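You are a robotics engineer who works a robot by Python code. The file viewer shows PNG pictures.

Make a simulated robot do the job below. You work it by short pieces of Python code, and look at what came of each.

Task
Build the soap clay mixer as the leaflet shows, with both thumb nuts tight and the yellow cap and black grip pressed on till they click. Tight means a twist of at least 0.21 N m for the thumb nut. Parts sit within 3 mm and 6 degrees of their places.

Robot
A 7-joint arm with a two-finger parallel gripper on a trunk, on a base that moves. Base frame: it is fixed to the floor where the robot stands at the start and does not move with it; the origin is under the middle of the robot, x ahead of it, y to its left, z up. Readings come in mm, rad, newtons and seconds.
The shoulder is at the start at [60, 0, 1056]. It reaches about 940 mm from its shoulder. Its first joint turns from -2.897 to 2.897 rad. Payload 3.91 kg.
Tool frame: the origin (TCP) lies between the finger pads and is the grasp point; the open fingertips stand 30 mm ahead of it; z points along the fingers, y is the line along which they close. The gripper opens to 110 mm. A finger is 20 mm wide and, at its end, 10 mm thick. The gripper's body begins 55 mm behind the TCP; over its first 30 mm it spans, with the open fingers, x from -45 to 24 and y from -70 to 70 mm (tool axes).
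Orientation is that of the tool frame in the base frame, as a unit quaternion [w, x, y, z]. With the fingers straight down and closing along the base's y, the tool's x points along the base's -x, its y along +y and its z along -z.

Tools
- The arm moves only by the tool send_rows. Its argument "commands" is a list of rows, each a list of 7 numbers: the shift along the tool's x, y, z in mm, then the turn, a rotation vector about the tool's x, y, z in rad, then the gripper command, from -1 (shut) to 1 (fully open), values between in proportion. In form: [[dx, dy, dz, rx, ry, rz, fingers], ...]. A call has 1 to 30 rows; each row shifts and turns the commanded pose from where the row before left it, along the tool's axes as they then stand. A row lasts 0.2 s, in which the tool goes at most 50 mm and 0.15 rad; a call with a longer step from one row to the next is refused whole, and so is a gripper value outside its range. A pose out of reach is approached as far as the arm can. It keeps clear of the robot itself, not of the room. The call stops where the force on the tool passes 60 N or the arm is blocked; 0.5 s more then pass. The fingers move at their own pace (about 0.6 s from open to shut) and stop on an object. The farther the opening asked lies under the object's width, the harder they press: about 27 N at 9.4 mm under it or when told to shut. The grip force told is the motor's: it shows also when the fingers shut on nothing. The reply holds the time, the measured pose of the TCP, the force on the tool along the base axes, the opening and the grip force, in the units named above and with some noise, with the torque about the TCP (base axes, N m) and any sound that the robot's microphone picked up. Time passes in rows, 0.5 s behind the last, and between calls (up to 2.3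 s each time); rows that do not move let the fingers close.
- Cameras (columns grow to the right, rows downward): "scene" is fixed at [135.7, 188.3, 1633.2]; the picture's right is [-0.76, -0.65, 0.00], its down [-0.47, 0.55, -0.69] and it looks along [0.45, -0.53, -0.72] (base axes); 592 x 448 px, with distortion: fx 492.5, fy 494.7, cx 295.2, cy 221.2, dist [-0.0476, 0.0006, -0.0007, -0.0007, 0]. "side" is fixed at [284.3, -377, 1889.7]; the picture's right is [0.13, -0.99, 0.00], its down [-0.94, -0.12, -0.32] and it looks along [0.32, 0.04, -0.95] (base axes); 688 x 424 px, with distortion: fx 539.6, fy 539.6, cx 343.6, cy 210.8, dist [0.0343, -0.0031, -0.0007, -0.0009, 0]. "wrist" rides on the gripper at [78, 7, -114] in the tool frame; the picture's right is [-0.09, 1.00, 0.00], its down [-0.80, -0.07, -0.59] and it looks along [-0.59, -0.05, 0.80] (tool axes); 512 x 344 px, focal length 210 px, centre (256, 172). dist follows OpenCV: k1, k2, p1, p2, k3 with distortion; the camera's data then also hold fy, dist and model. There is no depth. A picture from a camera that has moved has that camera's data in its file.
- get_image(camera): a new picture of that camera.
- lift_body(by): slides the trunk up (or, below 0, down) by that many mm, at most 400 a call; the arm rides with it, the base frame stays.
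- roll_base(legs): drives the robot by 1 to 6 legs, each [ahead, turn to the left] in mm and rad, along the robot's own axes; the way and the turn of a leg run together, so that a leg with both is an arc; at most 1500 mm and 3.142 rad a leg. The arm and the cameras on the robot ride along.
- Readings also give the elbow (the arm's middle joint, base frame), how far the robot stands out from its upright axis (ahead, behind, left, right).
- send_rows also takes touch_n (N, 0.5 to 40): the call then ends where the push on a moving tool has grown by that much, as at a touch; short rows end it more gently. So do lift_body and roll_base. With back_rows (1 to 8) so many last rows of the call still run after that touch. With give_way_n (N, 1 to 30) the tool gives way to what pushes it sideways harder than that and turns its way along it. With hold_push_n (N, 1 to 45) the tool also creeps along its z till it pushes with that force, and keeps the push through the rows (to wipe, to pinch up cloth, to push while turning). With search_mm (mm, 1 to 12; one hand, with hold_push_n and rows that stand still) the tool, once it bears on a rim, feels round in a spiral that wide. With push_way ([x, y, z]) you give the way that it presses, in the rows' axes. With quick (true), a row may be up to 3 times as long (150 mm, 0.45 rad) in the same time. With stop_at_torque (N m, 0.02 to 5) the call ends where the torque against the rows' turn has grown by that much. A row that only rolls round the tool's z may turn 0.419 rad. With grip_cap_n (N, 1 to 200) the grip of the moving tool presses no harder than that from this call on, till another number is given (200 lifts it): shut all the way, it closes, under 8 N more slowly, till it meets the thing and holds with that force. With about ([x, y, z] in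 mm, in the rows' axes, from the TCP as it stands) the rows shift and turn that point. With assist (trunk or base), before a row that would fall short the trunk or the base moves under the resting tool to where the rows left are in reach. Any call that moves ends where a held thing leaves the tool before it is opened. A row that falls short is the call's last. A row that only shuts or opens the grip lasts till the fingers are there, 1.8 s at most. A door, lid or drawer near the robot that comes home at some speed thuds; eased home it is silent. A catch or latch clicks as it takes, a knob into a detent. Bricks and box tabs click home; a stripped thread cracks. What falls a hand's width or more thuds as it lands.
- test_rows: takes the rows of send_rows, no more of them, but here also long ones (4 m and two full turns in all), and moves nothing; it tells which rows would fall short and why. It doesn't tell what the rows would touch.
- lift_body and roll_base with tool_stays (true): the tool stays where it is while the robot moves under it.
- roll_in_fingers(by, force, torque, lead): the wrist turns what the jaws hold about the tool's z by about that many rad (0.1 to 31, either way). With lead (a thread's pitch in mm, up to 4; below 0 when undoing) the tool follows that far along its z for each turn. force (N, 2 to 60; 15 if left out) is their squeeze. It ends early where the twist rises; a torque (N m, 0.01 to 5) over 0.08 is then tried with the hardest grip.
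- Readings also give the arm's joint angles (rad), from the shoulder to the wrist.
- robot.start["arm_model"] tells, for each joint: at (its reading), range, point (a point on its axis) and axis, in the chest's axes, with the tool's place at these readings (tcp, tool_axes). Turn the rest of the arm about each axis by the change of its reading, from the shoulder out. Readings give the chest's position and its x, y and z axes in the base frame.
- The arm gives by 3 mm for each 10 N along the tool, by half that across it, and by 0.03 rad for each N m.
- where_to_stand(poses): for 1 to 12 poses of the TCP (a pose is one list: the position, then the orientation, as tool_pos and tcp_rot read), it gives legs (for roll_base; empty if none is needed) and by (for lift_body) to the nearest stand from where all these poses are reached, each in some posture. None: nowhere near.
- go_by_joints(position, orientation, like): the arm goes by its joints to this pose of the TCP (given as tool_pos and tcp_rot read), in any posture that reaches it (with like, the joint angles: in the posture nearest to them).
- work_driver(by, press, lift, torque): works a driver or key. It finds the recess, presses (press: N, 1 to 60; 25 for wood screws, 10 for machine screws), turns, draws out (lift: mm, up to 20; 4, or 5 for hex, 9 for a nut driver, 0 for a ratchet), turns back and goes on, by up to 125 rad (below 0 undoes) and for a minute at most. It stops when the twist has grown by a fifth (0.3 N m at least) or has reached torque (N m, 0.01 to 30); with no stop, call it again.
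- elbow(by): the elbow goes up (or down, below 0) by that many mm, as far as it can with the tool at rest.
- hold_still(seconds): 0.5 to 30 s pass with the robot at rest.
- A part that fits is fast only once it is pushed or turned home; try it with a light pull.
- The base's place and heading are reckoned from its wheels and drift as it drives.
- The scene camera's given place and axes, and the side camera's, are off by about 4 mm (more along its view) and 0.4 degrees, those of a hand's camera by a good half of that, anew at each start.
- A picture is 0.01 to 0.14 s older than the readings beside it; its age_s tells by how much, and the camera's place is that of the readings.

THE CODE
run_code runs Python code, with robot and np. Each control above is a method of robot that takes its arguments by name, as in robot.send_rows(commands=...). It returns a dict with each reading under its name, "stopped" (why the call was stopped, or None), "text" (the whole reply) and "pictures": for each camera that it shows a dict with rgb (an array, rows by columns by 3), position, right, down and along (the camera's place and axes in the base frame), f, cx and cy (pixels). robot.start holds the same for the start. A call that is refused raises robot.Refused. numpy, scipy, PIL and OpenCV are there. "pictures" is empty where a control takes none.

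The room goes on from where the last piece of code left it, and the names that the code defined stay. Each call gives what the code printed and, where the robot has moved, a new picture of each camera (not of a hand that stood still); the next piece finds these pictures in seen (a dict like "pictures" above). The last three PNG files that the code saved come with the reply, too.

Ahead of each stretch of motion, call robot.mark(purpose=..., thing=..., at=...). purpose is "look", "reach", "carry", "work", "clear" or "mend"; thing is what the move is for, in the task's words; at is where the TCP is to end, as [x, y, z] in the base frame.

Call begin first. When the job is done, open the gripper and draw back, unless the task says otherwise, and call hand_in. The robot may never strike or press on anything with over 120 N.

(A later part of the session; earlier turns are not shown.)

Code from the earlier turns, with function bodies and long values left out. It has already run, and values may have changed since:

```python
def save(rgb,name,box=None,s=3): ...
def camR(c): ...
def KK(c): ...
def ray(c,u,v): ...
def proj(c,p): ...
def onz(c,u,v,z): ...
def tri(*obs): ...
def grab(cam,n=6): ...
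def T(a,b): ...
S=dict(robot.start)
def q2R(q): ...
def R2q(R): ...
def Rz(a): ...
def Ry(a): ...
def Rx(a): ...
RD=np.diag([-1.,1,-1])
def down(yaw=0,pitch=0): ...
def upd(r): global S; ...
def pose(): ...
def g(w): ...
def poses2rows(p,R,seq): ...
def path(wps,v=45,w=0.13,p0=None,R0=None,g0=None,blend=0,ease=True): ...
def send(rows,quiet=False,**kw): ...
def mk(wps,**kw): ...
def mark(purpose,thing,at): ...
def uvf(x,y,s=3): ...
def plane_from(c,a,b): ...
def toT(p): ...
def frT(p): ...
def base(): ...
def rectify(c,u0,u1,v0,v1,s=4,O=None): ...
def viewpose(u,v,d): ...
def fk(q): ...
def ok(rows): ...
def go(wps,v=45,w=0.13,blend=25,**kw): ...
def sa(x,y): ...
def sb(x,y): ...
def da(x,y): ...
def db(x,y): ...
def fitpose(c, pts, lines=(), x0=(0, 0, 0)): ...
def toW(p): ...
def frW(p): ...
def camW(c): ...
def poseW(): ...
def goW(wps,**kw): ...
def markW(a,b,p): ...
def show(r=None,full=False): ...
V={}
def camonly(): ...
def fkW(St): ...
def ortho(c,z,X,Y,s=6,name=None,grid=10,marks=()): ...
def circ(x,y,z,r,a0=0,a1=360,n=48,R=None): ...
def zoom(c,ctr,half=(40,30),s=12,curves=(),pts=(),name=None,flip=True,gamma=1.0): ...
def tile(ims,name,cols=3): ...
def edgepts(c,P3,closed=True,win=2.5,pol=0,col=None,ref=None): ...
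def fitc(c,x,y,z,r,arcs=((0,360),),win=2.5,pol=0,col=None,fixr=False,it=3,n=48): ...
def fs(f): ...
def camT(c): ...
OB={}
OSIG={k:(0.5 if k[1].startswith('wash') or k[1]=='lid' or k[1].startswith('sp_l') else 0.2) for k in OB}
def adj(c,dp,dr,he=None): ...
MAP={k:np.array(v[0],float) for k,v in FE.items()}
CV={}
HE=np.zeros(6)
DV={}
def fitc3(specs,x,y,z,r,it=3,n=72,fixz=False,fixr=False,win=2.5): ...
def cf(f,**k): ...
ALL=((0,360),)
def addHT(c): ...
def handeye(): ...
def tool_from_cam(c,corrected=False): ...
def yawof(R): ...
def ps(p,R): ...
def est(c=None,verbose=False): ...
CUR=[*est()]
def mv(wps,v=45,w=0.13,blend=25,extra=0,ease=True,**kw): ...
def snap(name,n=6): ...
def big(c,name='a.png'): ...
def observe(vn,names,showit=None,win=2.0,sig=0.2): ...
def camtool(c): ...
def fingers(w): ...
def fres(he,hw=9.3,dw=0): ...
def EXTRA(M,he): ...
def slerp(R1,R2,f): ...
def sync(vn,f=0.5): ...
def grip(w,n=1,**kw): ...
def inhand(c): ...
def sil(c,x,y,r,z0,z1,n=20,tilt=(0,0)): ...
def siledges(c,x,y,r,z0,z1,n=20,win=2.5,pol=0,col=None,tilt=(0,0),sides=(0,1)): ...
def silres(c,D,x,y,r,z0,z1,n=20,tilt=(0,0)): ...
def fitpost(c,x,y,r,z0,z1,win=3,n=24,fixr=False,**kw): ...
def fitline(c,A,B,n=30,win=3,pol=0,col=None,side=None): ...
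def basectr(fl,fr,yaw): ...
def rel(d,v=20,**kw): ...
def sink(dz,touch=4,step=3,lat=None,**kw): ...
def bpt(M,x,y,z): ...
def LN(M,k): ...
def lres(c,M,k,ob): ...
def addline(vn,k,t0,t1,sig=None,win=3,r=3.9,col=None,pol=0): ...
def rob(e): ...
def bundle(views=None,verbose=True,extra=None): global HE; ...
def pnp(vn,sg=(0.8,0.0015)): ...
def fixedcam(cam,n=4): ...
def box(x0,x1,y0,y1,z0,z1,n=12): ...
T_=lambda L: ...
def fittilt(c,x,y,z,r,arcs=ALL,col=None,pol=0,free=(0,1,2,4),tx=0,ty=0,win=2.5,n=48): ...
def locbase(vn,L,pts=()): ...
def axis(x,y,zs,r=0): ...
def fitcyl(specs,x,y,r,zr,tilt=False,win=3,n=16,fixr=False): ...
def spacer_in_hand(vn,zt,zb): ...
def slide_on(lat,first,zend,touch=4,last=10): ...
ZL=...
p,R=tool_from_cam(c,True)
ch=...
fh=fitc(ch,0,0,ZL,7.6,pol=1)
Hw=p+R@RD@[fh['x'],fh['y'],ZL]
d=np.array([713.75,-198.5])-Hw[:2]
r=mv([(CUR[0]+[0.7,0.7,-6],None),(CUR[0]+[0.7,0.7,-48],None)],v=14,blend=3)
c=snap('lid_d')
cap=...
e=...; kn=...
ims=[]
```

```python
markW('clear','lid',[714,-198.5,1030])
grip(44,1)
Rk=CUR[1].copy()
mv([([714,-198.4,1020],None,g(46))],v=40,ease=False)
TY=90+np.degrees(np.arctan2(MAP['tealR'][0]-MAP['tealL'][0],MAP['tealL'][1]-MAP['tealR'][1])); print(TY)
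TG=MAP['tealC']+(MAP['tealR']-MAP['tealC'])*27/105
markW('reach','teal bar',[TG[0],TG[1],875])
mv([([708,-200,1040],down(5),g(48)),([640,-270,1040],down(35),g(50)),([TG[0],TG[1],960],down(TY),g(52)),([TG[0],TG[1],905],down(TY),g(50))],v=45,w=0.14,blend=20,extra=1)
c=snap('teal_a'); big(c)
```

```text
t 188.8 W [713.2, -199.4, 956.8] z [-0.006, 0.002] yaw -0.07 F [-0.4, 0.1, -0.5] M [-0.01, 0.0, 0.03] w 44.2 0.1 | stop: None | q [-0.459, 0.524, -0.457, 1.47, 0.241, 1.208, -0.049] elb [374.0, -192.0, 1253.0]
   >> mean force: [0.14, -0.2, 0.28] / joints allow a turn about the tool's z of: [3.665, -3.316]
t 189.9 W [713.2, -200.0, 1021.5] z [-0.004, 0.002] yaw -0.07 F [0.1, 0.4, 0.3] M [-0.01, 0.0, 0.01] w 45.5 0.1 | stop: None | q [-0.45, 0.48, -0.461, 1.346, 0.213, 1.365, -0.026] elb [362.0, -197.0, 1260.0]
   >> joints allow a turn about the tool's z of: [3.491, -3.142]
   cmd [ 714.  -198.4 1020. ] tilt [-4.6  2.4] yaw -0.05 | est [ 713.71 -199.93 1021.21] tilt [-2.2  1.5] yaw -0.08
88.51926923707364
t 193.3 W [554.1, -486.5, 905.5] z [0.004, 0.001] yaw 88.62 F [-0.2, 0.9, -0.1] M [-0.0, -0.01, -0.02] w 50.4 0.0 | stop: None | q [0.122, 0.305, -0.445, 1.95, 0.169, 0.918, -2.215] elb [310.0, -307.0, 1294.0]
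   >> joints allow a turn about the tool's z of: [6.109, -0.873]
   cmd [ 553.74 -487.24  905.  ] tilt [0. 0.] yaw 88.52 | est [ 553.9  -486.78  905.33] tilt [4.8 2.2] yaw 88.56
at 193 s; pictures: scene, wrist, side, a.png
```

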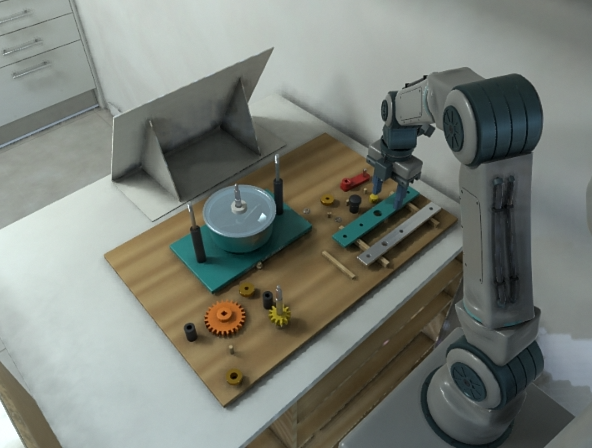

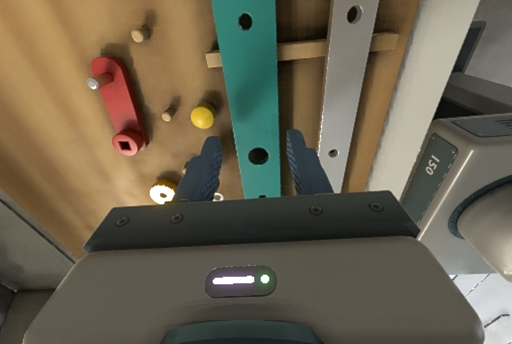

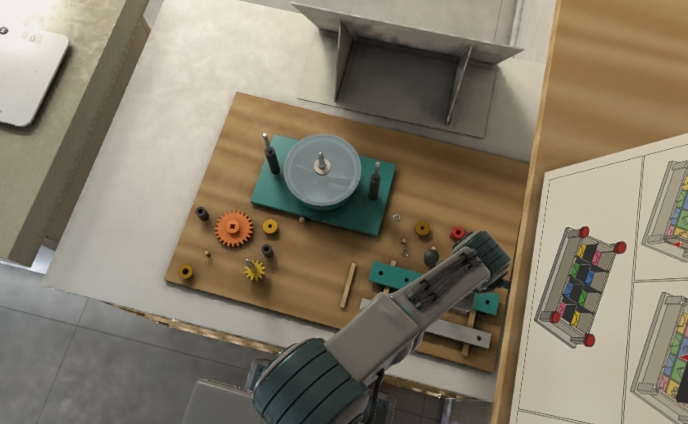

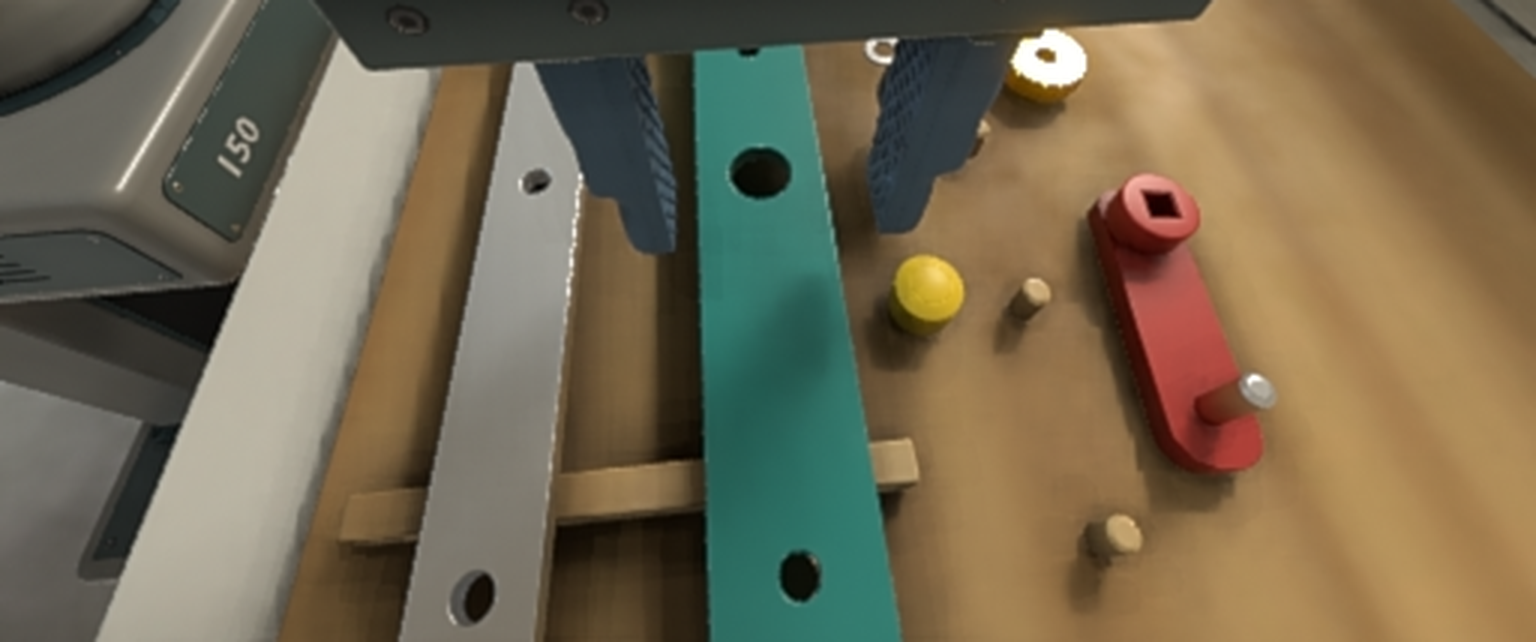

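```python
observe('teal_a',['tealC','tealR','greyC','greyR','nut2'],'b.png',win=3); pnp('teal_a')
bundle(verbose=False); print('HE',HE[:3],HE[3:]*1000,'base',MAP['base'],MAP['basep'],DV['teal_a'],camtool(V['w9'])['position'])
c=CV['teal_a']; p,R=tool_from_cam(c,True); print(ps(p,R)); print(MAP['tealL'],MAP['tealC'],MAP['tealR'])
TG=MAP['tealC']+(MAP['tealR']-MAP['tealC'])*27/105
CUR[0]=p.copy()
mv([([TG[0],TG[1],890],None,g(48)),([TG[0],TG[1],874],None,g(47))],v=12,blend=4,extra=1)
c=snap('teal_b',4); observe('teal_b',['tealC','tealR','greyC'],win=3); c=pnp('teal_b'); p,R=tool_from_cam(c,True); print(ps(p,R),TG)
if np.abs(S['ft_force']).max()<3 and abs(p[0]-TG[0])<2: grip(0)
c=snap('teal_c'); big(c)
```

```text
teal_a dv [ 2.44 -0.82 -0.15] [-1.  -1.3 -0.9] {'tealC': 0.19, 'tealR': 0.45, 'greyC': 0.12, 'greyR': 2.91, 'nut2': 0.14} {}
HE [ 2.244 -1.744 -0.689] [-3.689 -2.524 -1.091] base [ 714.814 -198.981  844.925] [ -1.487 134.395  80.009] [ 2.025 -0.712  0.04  -0.001 -0.001 -0.001] [  79.95     9.198 -115.137]
[ 554.24 -487.61  905.35] tilt [5.8 2.3] yaw 88.47
[ 556.833 -355.294  850.687] [ 554.088 -460.196  850.702] [ 551.25  -565.316  850.681]
t 194.4 W [552.8, -486.6, 873.4] z [0.004, 0.004] yaw 88.62 F [-0.4, 0.2, 0.7] M [0.02, 0.01, -0.02] w 47.4 0.0 | stop: None | q [0.143, 0.353, -0.424, 1.991, 0.199, 0.834, -2.241] elb [329.0, -314.0, 1289.0]
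   >> joints allow a turn about the tool's z of: [6.109, -0.873]
   cmd [ 553.36 -487.23  874.  ] tilt [0. 0.] yaw 88.52 | est [ 553.34 -486.76  872.71] tilt [5.  3.1] yaw 88.54
teal_b dv [ 0.55 -0.46  1.09] [ 0.2 -0.4 -0.8] {'tealC': 0.2, 'tealR': 0.12, 'greyC': 0.2} {}
[ 553.19 -487.46  873.5 ] tilt [6.7 3.2] yaw 88.41 [ 553.358 -487.227  850.696]
t 195.2 W [553.0, -486.8, 873.4] z [0.001, 0.001] yaw 88.62 F [0.6, -0.1, 0.7] M [-0.1, -0.03, -0.02] w 39.6 27.0 | stop: None | q [0.143, 0.353, -0.424, 1.991, 0.199, 0.834, -2.239] elb [329.0, -314.0, 1289.0]
   >> mean force: [-0.06, -0.3, 0.28] / joints allow a turn about the tool's z of: [6.109, -0.873]
at 195 s; pictures: scene, wrist, side, b.png, a.png
```

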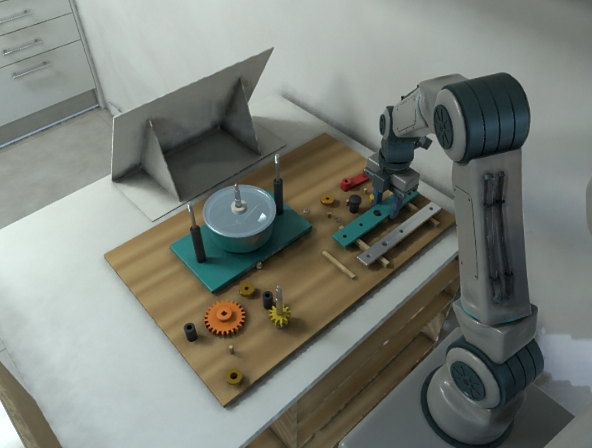

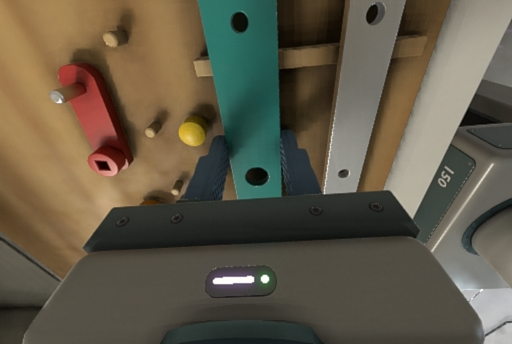

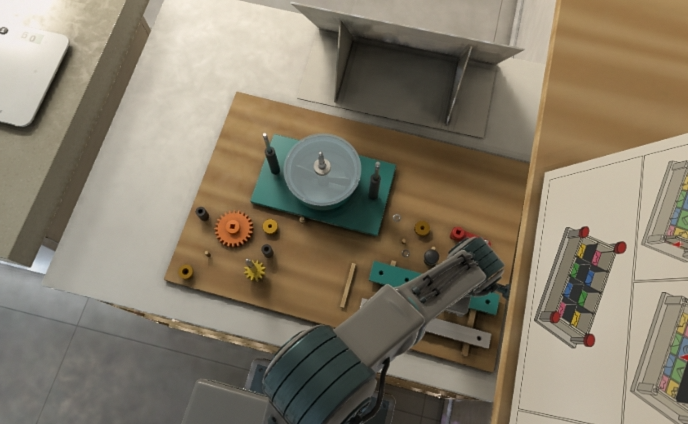

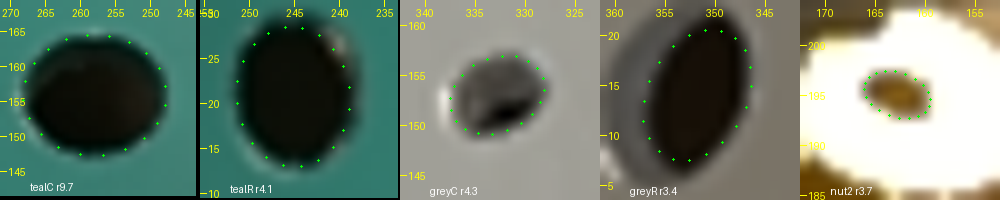

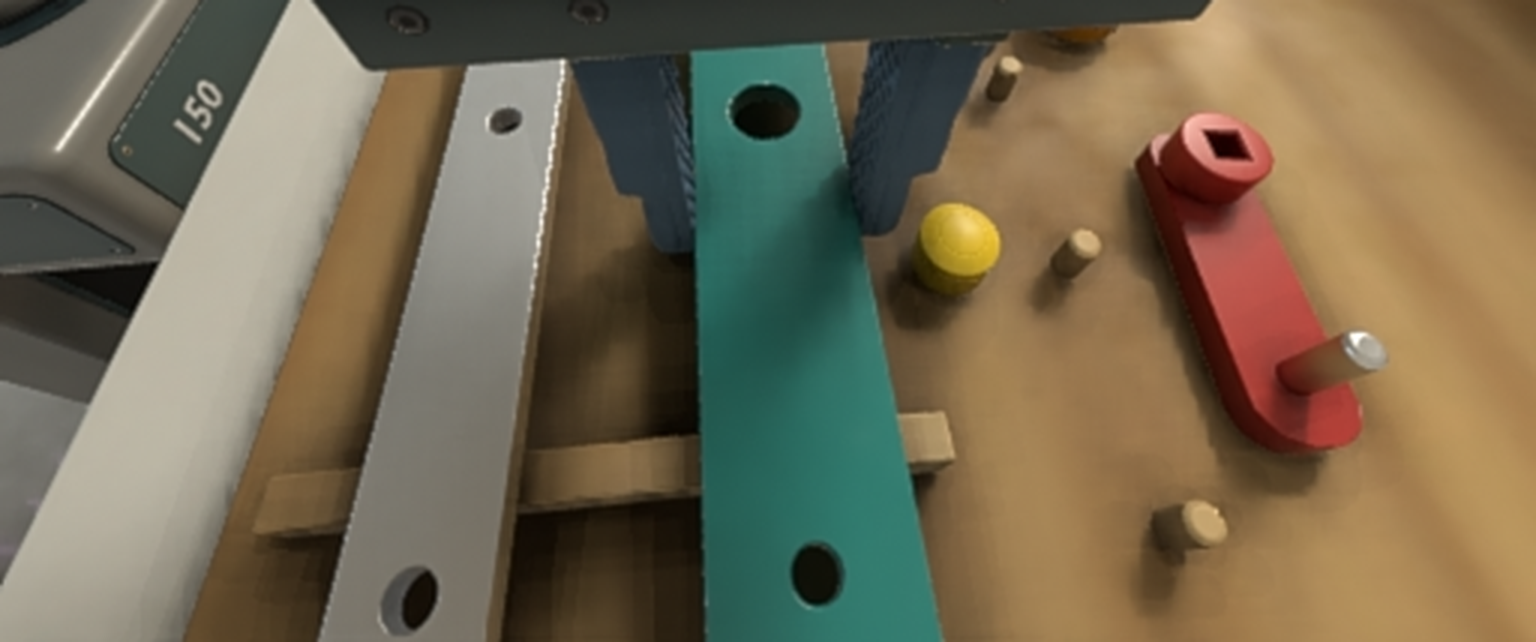

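```python
OB.pop(('teal_a','greyR')); bundle(verbose=False); print('HE',HE[:3],HE[3:]*1000,'base',MAP['base'],MAP['basep'],camtool(V['w9'])['position'])
def bar_in_hand(vn,z,xr=-78,xc=27,hw=20,rr=4.6,rc=9.8,col=(1,-1,-1),pol=0):
    ch=inhand(V[vn]); fr=fitc(ch,xr,0,z,rr,pol=1); fc=fitc(ch,xc,0,z,rc,pol=1)
    print(vn,'end hole',fs(fr),'| mid hole',fs(fc),'| dist %.2f ang %.2f'%(np.hypot(fr['x']-fc['x'],fr['y']-fc['y']),np.degrees(np.arctan2(fc['y']-fr['y'],fc['x']-fr['x']))))
    la=fitline(ch,[-85,hw,z],[-18,hw,z],col=col,pol=pol,win=2); lb=fitline(ch,[-18,-hw,z],[-85,-hw,z],col=col,pol=pol,win=2)
    print('   edges',la['A'][:2],la['B'][:2],'%.2f'%la['ang'],lb['B'][:2],lb['A'][:2],'%.2f'%((lb['ang']+360)%360-180),la['rms'],lb['rms'])
    return fr,fc,la,lb
ZT=850.6-873.5
bar_in_hand('teal_c',ZT)
TD=bpt(MAP,0,-27,0)
markW('carry','teal bar',[TD[0],TD[1],970])
CUR[0]=p.copy()
mv([([p[0],p[1],925],None),([600,-390,1040],None),([690,-255,1064],None),([TD[0],TD[1],1060],None),([TD[0],TD[1],1045],None)],v=36,blend=14,extra=2)
c=snap('teal_d'); big(c); bar_in_hand('teal_d',ZT)
```

```text
HE [ 2.181 -1.74  -0.798] [-3.908 -2.512 -0.907] base [ 714.751 -199.038  845.058] [ -1.5   134.381  79.998] [  80.041    9.222 -115.201]
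teal_c end hole x -78.00 y -0.54 z -22.9 r 4.74 rms 0.18 n 45 | mid hole x 27.12 y -0.30 z -22.9 r 9.77 rms 0.15 n 48 | dist 105.13 ang 0.13
   edges [-85.     19.768] [-18.     19.911] 0.12 [-85.    -20.399] [-18.    -20.294] 0.09 0.13788603339037214 0.1400329082348179
t 198.3 W [713.6, -226.1, 1044.3] z [0.001, 0.001] yaw 88.62 F [0.9, -0.7, -2.6] M [-0.06, 0.01, -0.02] w 39.6 27.2 | stop: None | q [-0.274, 0.442, -0.267, 1.302, 0.115, 1.408, -1.548] elb [364.0, -230.0, 1269.0]
   >> mean force: [0.01, 0.29, -2.18] / joints allow a turn about the tool's z of: [5.061, -1.571]
   cmd [ 714.04 -226.03 1045.  ] tilt [0. 0.] yaw 88.52 | est [ 713.95 -225.95 1044.67] tilt [3.1 1. ] yaw 88.53
teal_d end hole x -77.95 y -0.47 z -22.9 r 4.86 rms 0.24 n 47 | mid hole x 27.94 y -0.28 z -22.9 r 9.31 rms 0.41 n 43 | dist 105.89 ang 0.10
   edges [-84.999  19.916] [-18.013  17.989] -1.65 [-85.    -20.193] [-18.002 -21.388] -1.02 0.5942203620210001 0.4489197816143565
at 198 s; pictures: scene, wrist, side, a.png
```

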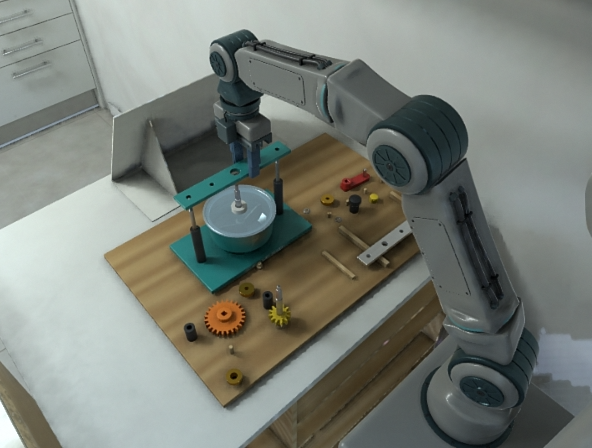

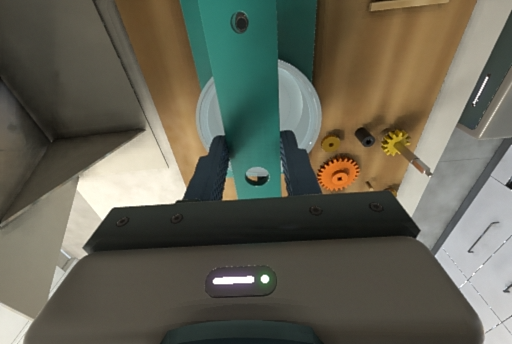

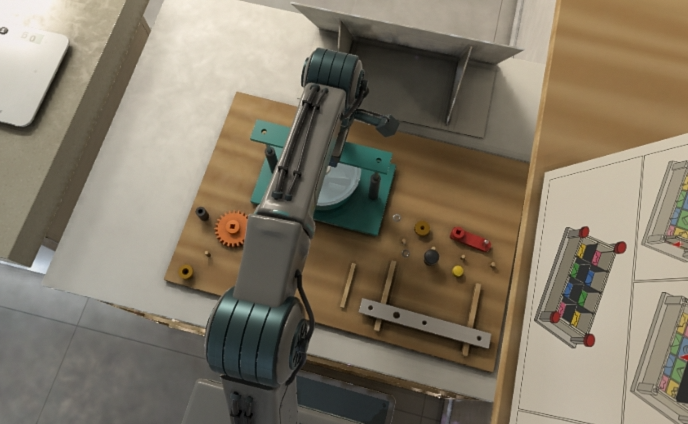

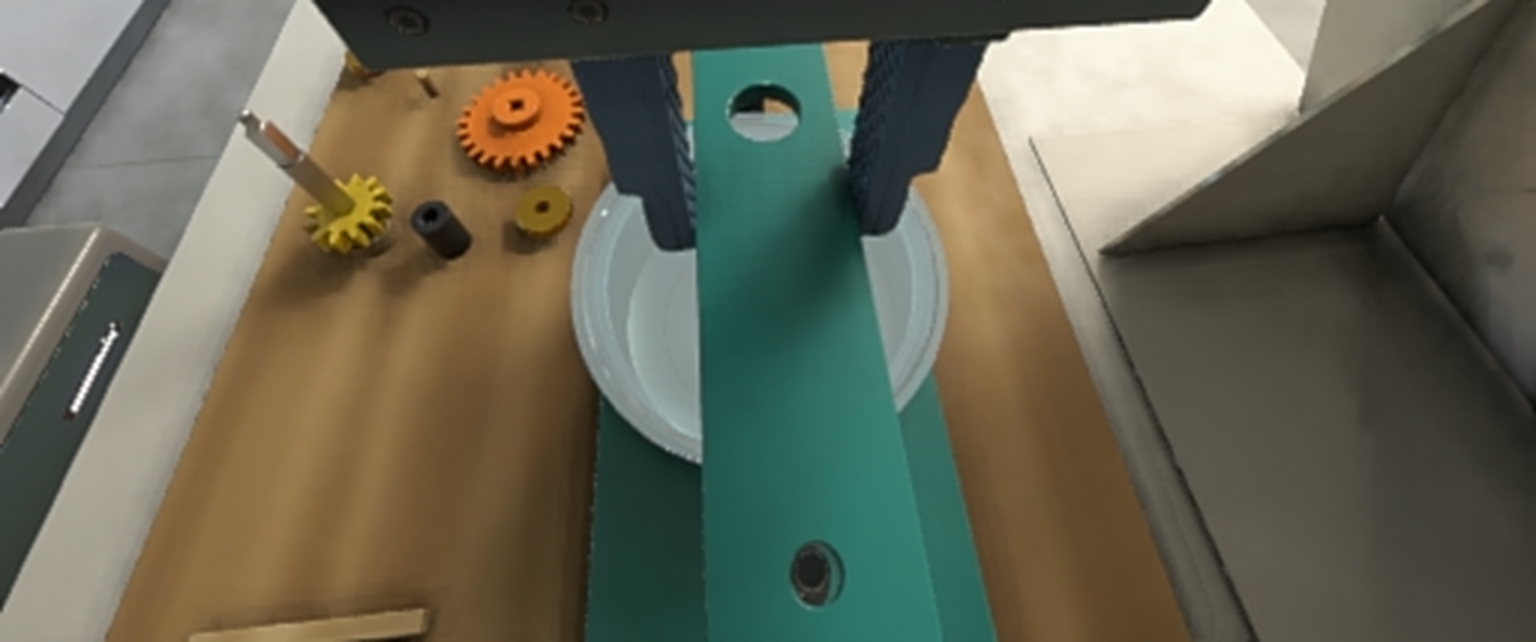

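```python
for it in range(2):
    observe('teal_d',['nut1','sp_s2','gear'],'b.png',win=2.5); OSIG[('teal_d','gear')]=.4
    addline('teal_d','eN',.1,.33); addline('teal_d','eF',.1,.33,col=(1,-1,-1)); c=pnp('teal_d')
p,R=tool_from_cam(c,True); print(ps(p,R))
PL=bpt(MAP,0,105,0); PR=bpt(MAP,0,-105,0); PT=1007.8
def H2W(v): return p+R@RD@np.array(v,float)
hR=H2W([-78,-0.5,ZT]); hL=H2W([132,-0.5+210*0.0019,ZT]); print('R hole',hR,PR,'L hole',hL,PL)
fp=fitc(c,PR[0],PR[1],PT,2.8,pol=1,win=3); print('post top',fs(fp))
sc=fixedcam('scene'); sd=fixedcam('side')
for cc in(sc,sd):
    print([fs(fitc(cc,*h,4.6,pol=0,win=1.5,fixr=True)) for h in(hL,hR)])
tile([zoom(c,hR,(16,16),16,[circ(*hR,4.7),circ(hR[0],hR[1],hR[2]-8,4.7),circ(PR[0],PR[1],PT,3),circ(PR[0],PR[1],PT-1,3.9)],gamma=.7),zoom(sc,hL-[0,0,20],(16,16),16,[circ(*hL,4.7),axis(PL[0],PL[1],range(960,1010,4))],flip=False),zoom(sd,hL,(16,16),16,[circ(*hL,4.7),axis(PL[0],PL[1],range(960,1010,4))],flip=False)],'a.png')
```

```text
numpy/_core/fromnumeric.py:3860: RuntimeWarning: Mean of empty slice.
  return _methods._mean(a, axis=axis, dtype=dtype,
numpy/_core/_methods.py:144: RuntimeWarning: invalid value encountered in scalar divide
  ret = ret.dtype.type(ret / rcount)
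teal_d dv [ 0.15 -0.7  -0.83] [-1.4 -0.5 -0.7] {'nut1': 0.22, 'sp_s2': 0.07, 'gear': 0.16} {'eN': 0.24, 'eF': 0.08}
teal_d dv [ 0.17 -0.72 -0.74] [-1.4 -0.5 -0.7] {'nut1': 0.21, 'sp_s2': 0.07, 'gear': 0.13} {'eN': 0.32, 'eF': 0.05}
[ 713.42 -226.09 1044.47] tilt [ 4.1 -0.1] yaw 88.47
R hole [ 711.932 -304.074 1021.57 ] [ 712.003 -304.002  845.058] L hole [ 717.143  -94.138 1021.577] [717.499 -94.074 845.058]
post top x 712.42 y -303.54 z 1007.8 r 3.20 rms 0.35 n 42
['x 719.04 y -95.36 z 1021.6 r 4.60 rms 0.20 n 48', 'x 713.58 y -305.19 z 1021.6 r 4.60 rms 0.22 n 48']
['x 719.24 y -92.79 z 1021.6 r 4.60 rms 0.34 n 27', 'x 712.98 y -304.27 z 1021.6 r 4.60 rms 0.15 n 48']
at 198 s; pictures: b.png, a.png
```

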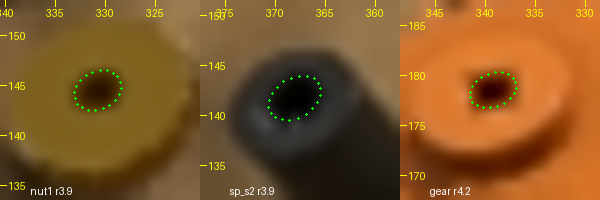

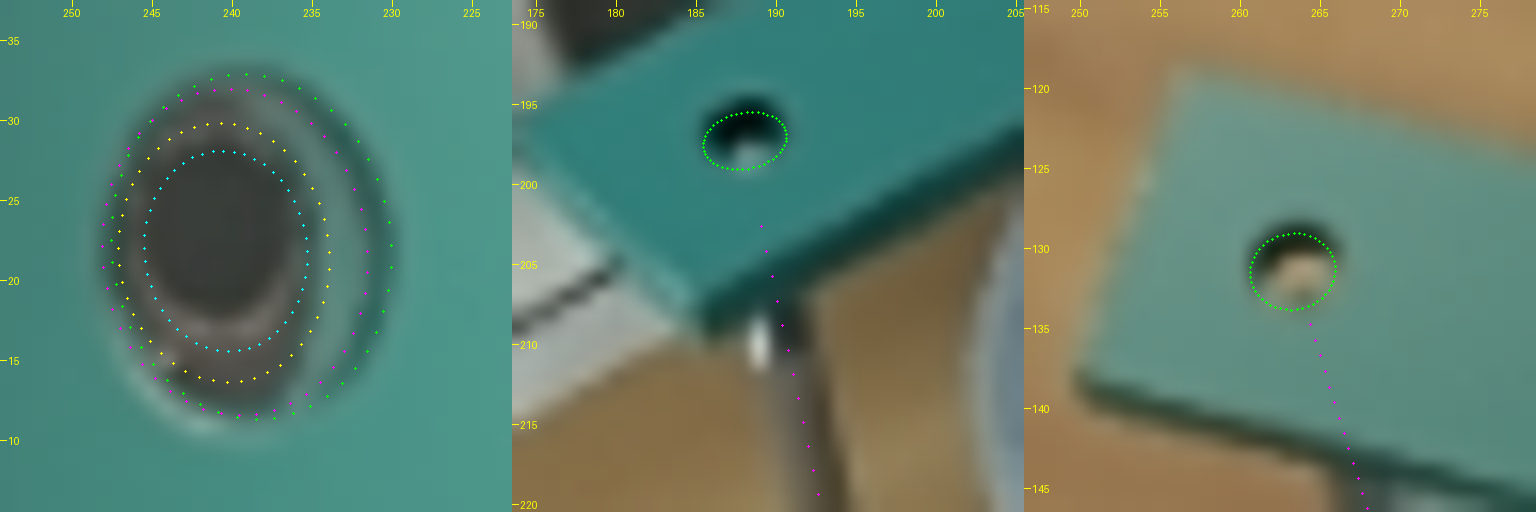

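```python
CUR[0]=p.copy()
print(slide_on((0.4,0.3),20,970.0,touch=3,last=8))
c=snap('teal_e'); big(c)
```

```text
t 200.4 W [714.9, -225.0, 1025.6] z [0.001, 0.001] yaw 88.62 F [-0.2, 0.0, -1.5] M [-0.05, -0.01, 0.0] w 39.6 27.5 | stop: None | q [-0.276, 0.449, -0.262, 1.349, 0.115, 1.354, -1.546] elb [363.0, -225.0, 1265.0]
   >> joints allow a turn about the tool's z of: [5.061, -1.571]
   cmd [ 713.82 -225.79 1024.47] tilt [0. 0.] yaw 88.52 | est [ 715.05 -224.88 1024.91] tilt [2.6 1. ] yaw 88.50
t 201.3 W [713.4, -226.0, 979.6] z [0.003, -0.0] yaw 88.62 F [0.2, -0.5, -1.9] M [-0.05, 0.02, 0.0] w 39.6 27.5 | stop: None | q [-0.271, 0.471, -0.25, 1.449, 0.12, 1.234, -1.553] elb [369.0, -228.0, 1266.0]
   >> joints allow a turn about the tool's z of: [5.236, -1.571]
   cmd [ 713.82 -225.79  977.56] tilt [0. 0.] yaw 88.52 | est [ 713.93 -225.69  978.34] tilt [3.  0.5] yaw 88.53
t 203.0 W [714.7, -225.2, 969.6] z [0.001, 0.001] yaw 88.62 F [-0.4, 0.3, -1.7] M [-0.02, 0.01, -0.07] w 39.6 27.0 | stop: stopped in row 5: the force on the tool changed by as much as was asked; the commanded pose now lies on the row's line, as far along as the tool got | q [-0.269, 0.478, -0.246, 1.463, 0.12, 1.213, -1.553] elb [374.0, -227.0, 1261.0]
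   >> joints allow a turn about the tool's z of: [5.236, -1.571] / stopped in row 5: the force on the tool changed by as much as was asked; the commanded pose now lies on the row's line, as far along as the tool got
   cmd [ 713.82 -225.79  965.56] tilt [0. 0.] yaw 88.52 | est [ 714.44 -225.35  968.87] tilt [1.7 0.4] yaw 88.46
True
at 203 s; pictures: scene, wrist, side, a.png
```

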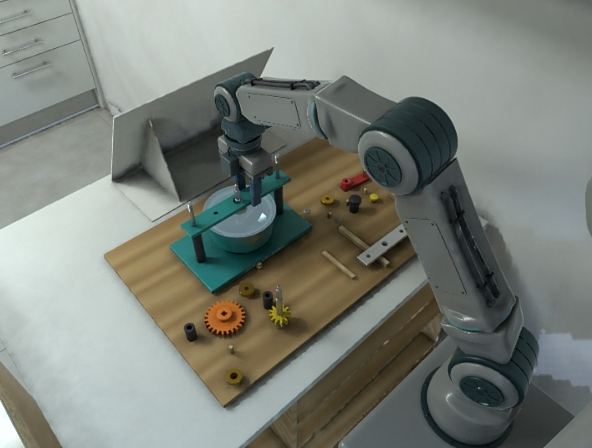

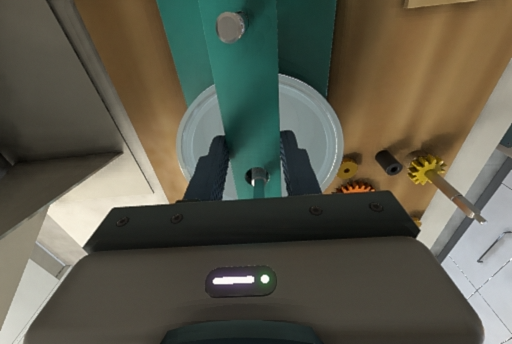

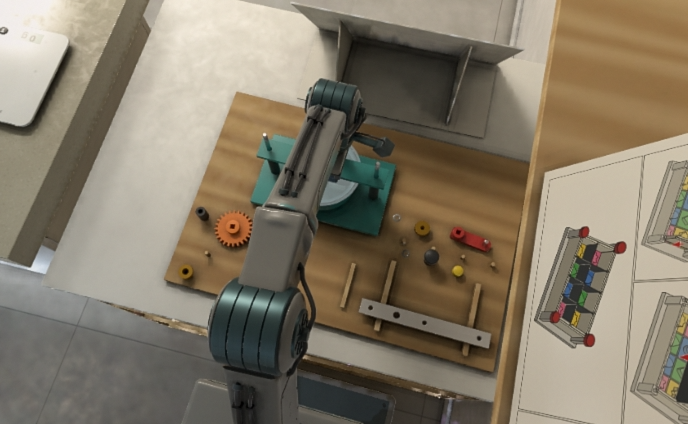

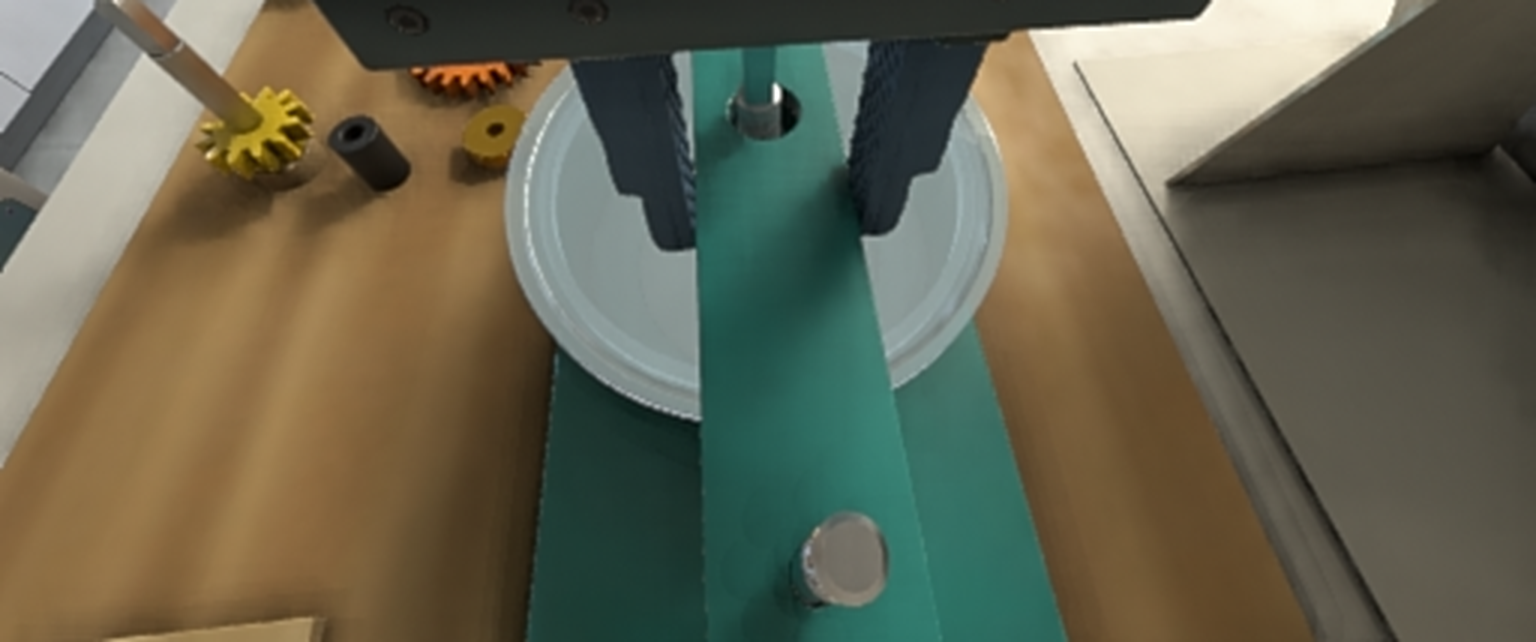

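```python
markW('clear','teal bar',[714,-226,1040])
grip(52,1)
BU=MAP['bush']
mv([([714.3,-225.5,1020],None,g(52))],v=40,ease=False)
markW('reach','bushing',[BU[0],BU[1],870])
mv([([705,-222,1040],down(85),g(50)),([620,-150,1035],down(55),g(46)),([490,-5,985],down(0),g(42)),([BU[0],BU[1],930],down(0),g(42)),([BU[0],BU[1],896],down(0),g(42))],v=45,w=0.14,blend=18,extra=1)
c=snap('bu_a'); big(c)
observe('bu_a',['bush','sp_s2','gear','nut1'],'b.png',win=3); pnp('bu_a')
```

```text
t 203.5 W [714.8, -225.1, 969.6] z [0.003, -0.0] yaw 88.62 F [-0.7, -0.2, -0.5] M [0.03, 0.02, -0.01] w 51.4 0.1 | stop: None | q [-0.269, 0.478, -0.246, 1.463, 0.12, 1.213, -1.552] elb [374.0, -227.0, 1261.0]
   >> mean force: [-0.18, -0.19, -0.89] / joints allow a turn about the tool's z of: [5.236, -1.571]
t 204.4 W [714.6, -225.8, 1021.1] z [0.001, 0.001] yaw 88.46 F [-0.4, -1.0, 0.0] M [0.02, 0.04, -0.01] w 51.4 0.0 | stop: None | q [-0.262, 0.45, -0.243, 1.356, 0.108, 1.344, -1.541] elb [366.0, -230.0, 1264.0]
   >> joints allow a turn about the tool's z of: [5.061, -1.571]
   cmd [ 714.3 -225.5 1020. ] tilt [1.7 0.4] yaw 88.46 | est [ 715.1  -225.28 1020.8 ] tilt [3.2 1.3] yaw 88.40
t 208.1 W [467.6, 16.0, 896.7] z [0.004, -0.0] yaw 0.27 F [0.5, -0.0, 0.9] M [0.03, 0.02, 0.0] w 42.2 0.1 | stop: None | q [-0.942, 0.232, -0.182, 2.054, 0.052, 0.855, 0.712] elb [249.0, -178.0, 1301.0]
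   >> joints allow a turn about the tool's z of: [2.443, -4.887]
   cmd [468.88  16.42 896.  ] tilt [0. 0.] yaw -0.00 | est [468.56  15.67 896.71] tilt [ 4.5 -0.4] yaw 0.15
none gear
none nut1
bu_a dv [-1.63  0.66  0.81] [ 0.2  0.4 -1.9] {'bush': 1.32, 'sp_s2': 0.28} {}
at 208 s; pictures: scene, wrist, side, a.png, b.png
```

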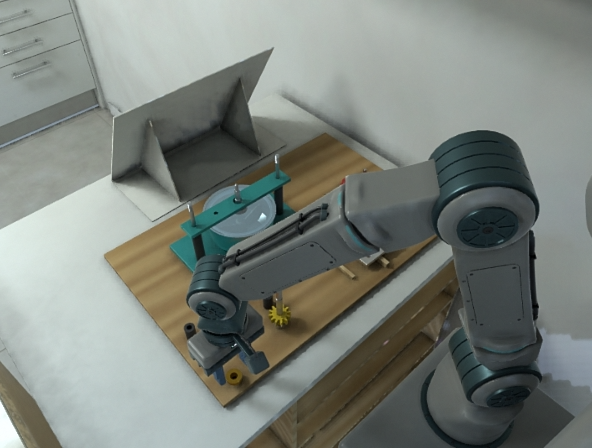

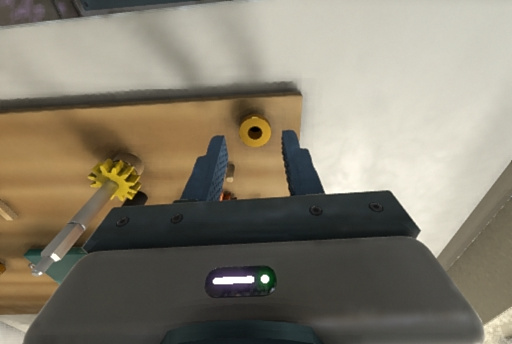

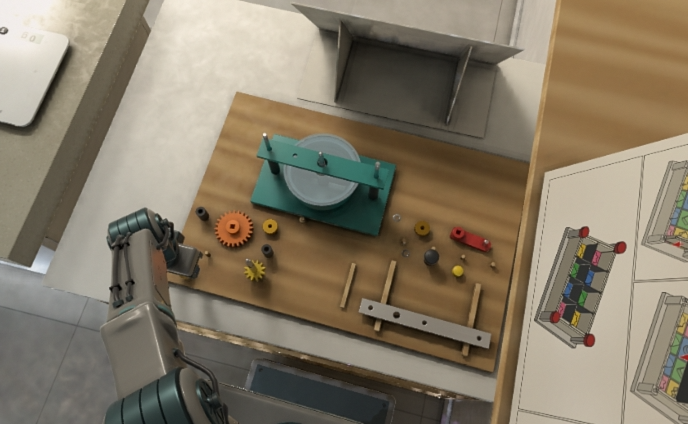

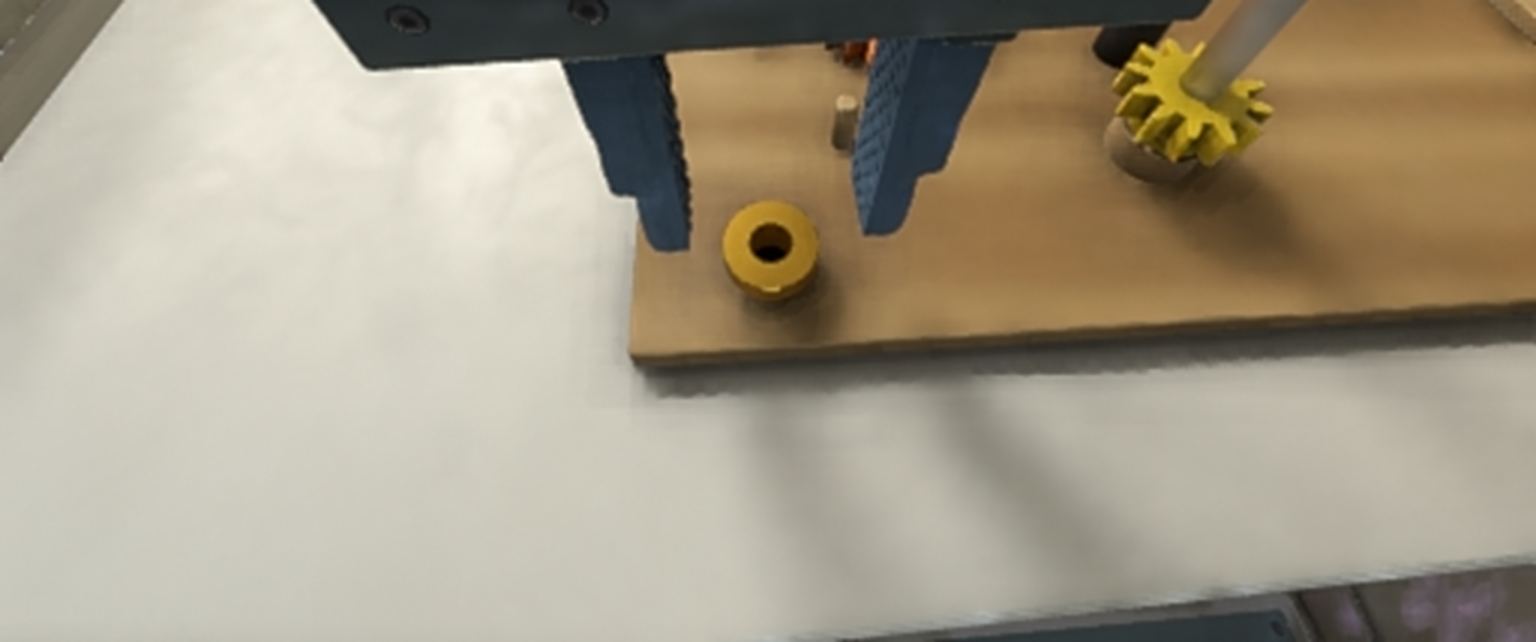

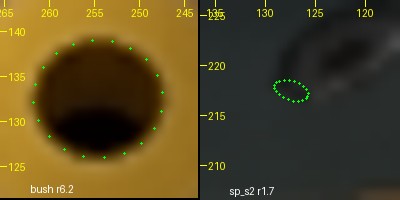

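```python
OB.pop(('bu_a','sp_s2')); c=pnp('bu_a'); p,R=tool_from_cam(c,True); print(ps(p,R),BU)
ft=fitc3([(c,((-90,90),),(-1,-1,1)),(CV['pad_a'],ALL,(-1,-1,1)),(CV['pad_c'],ALL,(-1,-1,1))],*BU,14); print(fs(ft))
print(fs(fitc(c,*BU,6.2,pol=1)))
tile([zoom(c,BU,(26,26),14,[circ(*BU,14),circ(BU[0],BU[1],BU[2]-8,14,100,260),circ(BU[0],BU[1],830.6,9.5,100,260)],gamma=.7),zoom(CV['sc0'],BU,(13,13),28,[circ(*BU,14),circ(BU[0],BU[1],BU[2]-8,14),circ(BU[0],BU[1],830.6,9.5)],flip=False,gamma=.7)],'a.png')
```

```text
bu_a dv [-0.81  1.38 -0.47] [0.8 0.6 0.4] {'bush': 0.09} {}
[468.54  15.92 896.69] tilt [ 3.6 -1.6] yaw 0.13 [468.875  16.421 847.081]
x 468.89 y 16.22 z 846.6 r 13.78 rms 0.29 n 180
x 468.94 y 16.34 z 847.1 r 6.19 rms 0.14 n 48
at 208 s; pictures: a.png
```

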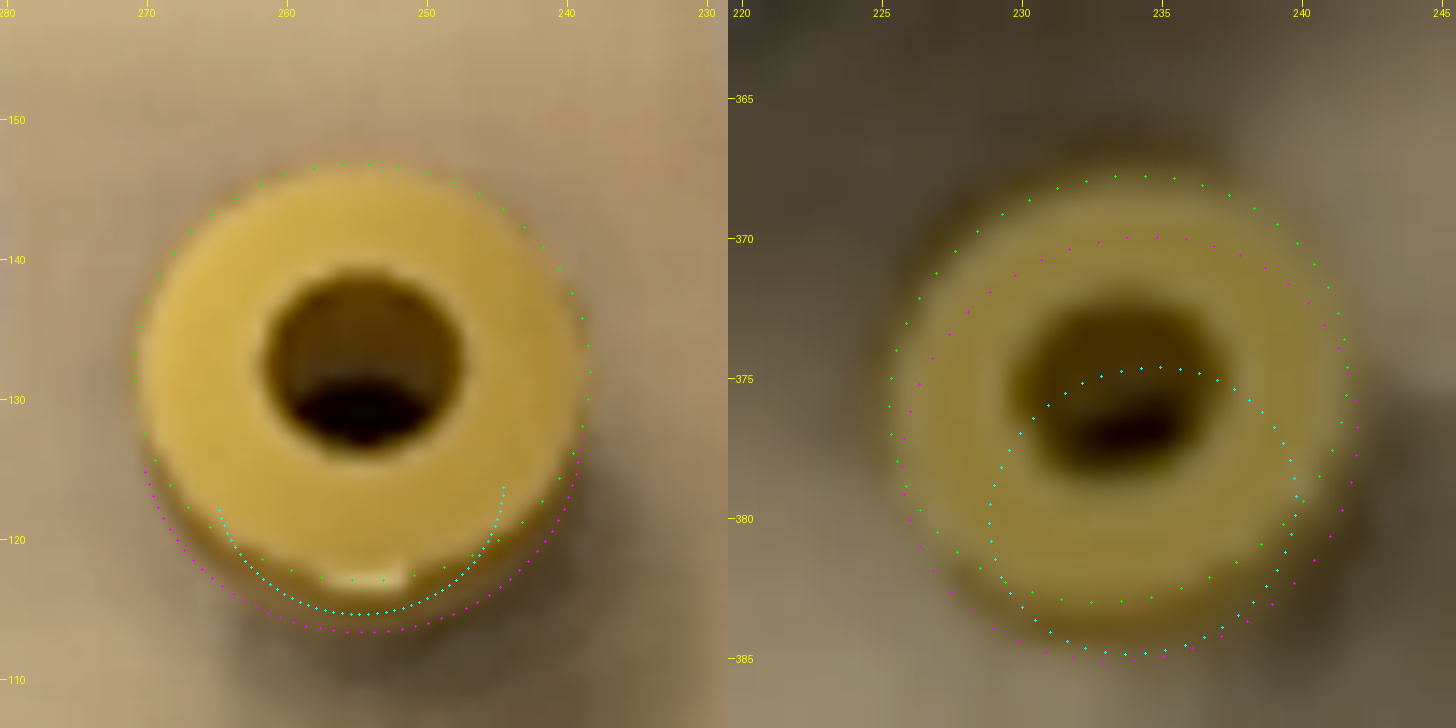

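```python
CUR[0]=p.copy()
mv([([468.9,16.3,882],None,g(38)),([468.9,16.3,869.5],None,g(36))],v=12,blend=4,extra=1)
c=snap('bu_b',4); observe('bu_b',['bush'],win=3); c=pnp('bu_b'); p,R=tool_from_cam(c,True); print(ps(p,R))
grip(0)
c=snap('bu_c',4); ZU=846.8-p[2]
print(fs(fitc(inhand(V['bu_c']),0,0,ZU,6.2,pol=1)))
markW('carry','bushing',[714.7,-199,978])
CUR[0]=p.copy()
mv([([470,15,935],None),([560,-40,1040],None),([680,-180,1052],None),([714,-198.6,1050],None),([714,-198.6,1036],None)],v=42,blend=14,extra=2)
c=snap('bu_d'); big(c); print(fs(fitc(inhand(V['bu_d']),0,0,ZU,6.2,pol=0)))
tile([zoom(V[n],(256,140),(30,35),9) for n in('bu_b','bu_c','bu_d')],'b.png')
```

```text
t 209.9 W [467.8, 17.2, 869.7] z [0.004, -0.002] yaw 0.27 F [0.1, 0.2, -0.3] M [0.0, 0.0, -0.01] w 36.0 0.0 | stop: None | q [-0.935, 0.279, -0.175, 2.08, 0.063, 0.785, 0.705] elb [258.0, -161.0, 1297.0]
   >> joints allow a turn about the tool's z of: [3.316, -4.712]
   cmd [468.9  16.3 869.5] tilt [0. 0.] yaw -0.00 | est [468.71  17.33 869.47] tilt [ 4.3 -1.4] yaw 0.09
bu_b dv [-0.01  0.1  -0.01] [0. 0. 0.] {'bush': 0.0} {}
[469.22  17.4  869.16] tilt [ 4.8 -1. ] yaw 0.03
t 210.5 W [467.9, 17.2, 869.8] z [0.004, -0.002] yaw 0.27 F [-0.2, 0.7, 1.4] M [0.04, 0.02, -0.01] w 26.8 26.5 | stop: None | q [-0.935, 0.279, -0.175, 2.08, 0.063, 0.784, 0.705] elb [258.0, -159.0, 1298.0]
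   >> mean force: [0.03, -0.31, 0.89] / joints allow a turn about the tool's z of: [3.316, -4.712]
x -0.27 y -0.11 z -22.4 r 6.19 rms 0.13 n 48
t 213.5 W [713.2, -199.7, 1036.4] z [0.002, -0.0] yaw 0.27 F [1.2, -0.1, 0.5] M [-0.02, 0.0, 0.01] w 26.8 27.0 | stop: None | q [-0.401, 0.466, -0.389, 1.311, 0.175, 1.396, 0.0] elb [361.0, -211.0, 1266.0]
   >> mean force: [0.63, -0.17, -1.07] / joints allow a turn about the tool's z of: [3.491, -3.316]
   cmd [ 714.  -198.6 1036. ] tilt [0. 0.] yaw -0.00 | est [ 713.61 -199.4  1036.09] tilt [2.1 0.4] yaw 0.17
x -0.50 y -0.10 z -22.4 r 6.40 rms 0.16 n 48
at 213 s; pictures: scene, wrist, side, a.png, b.png
```

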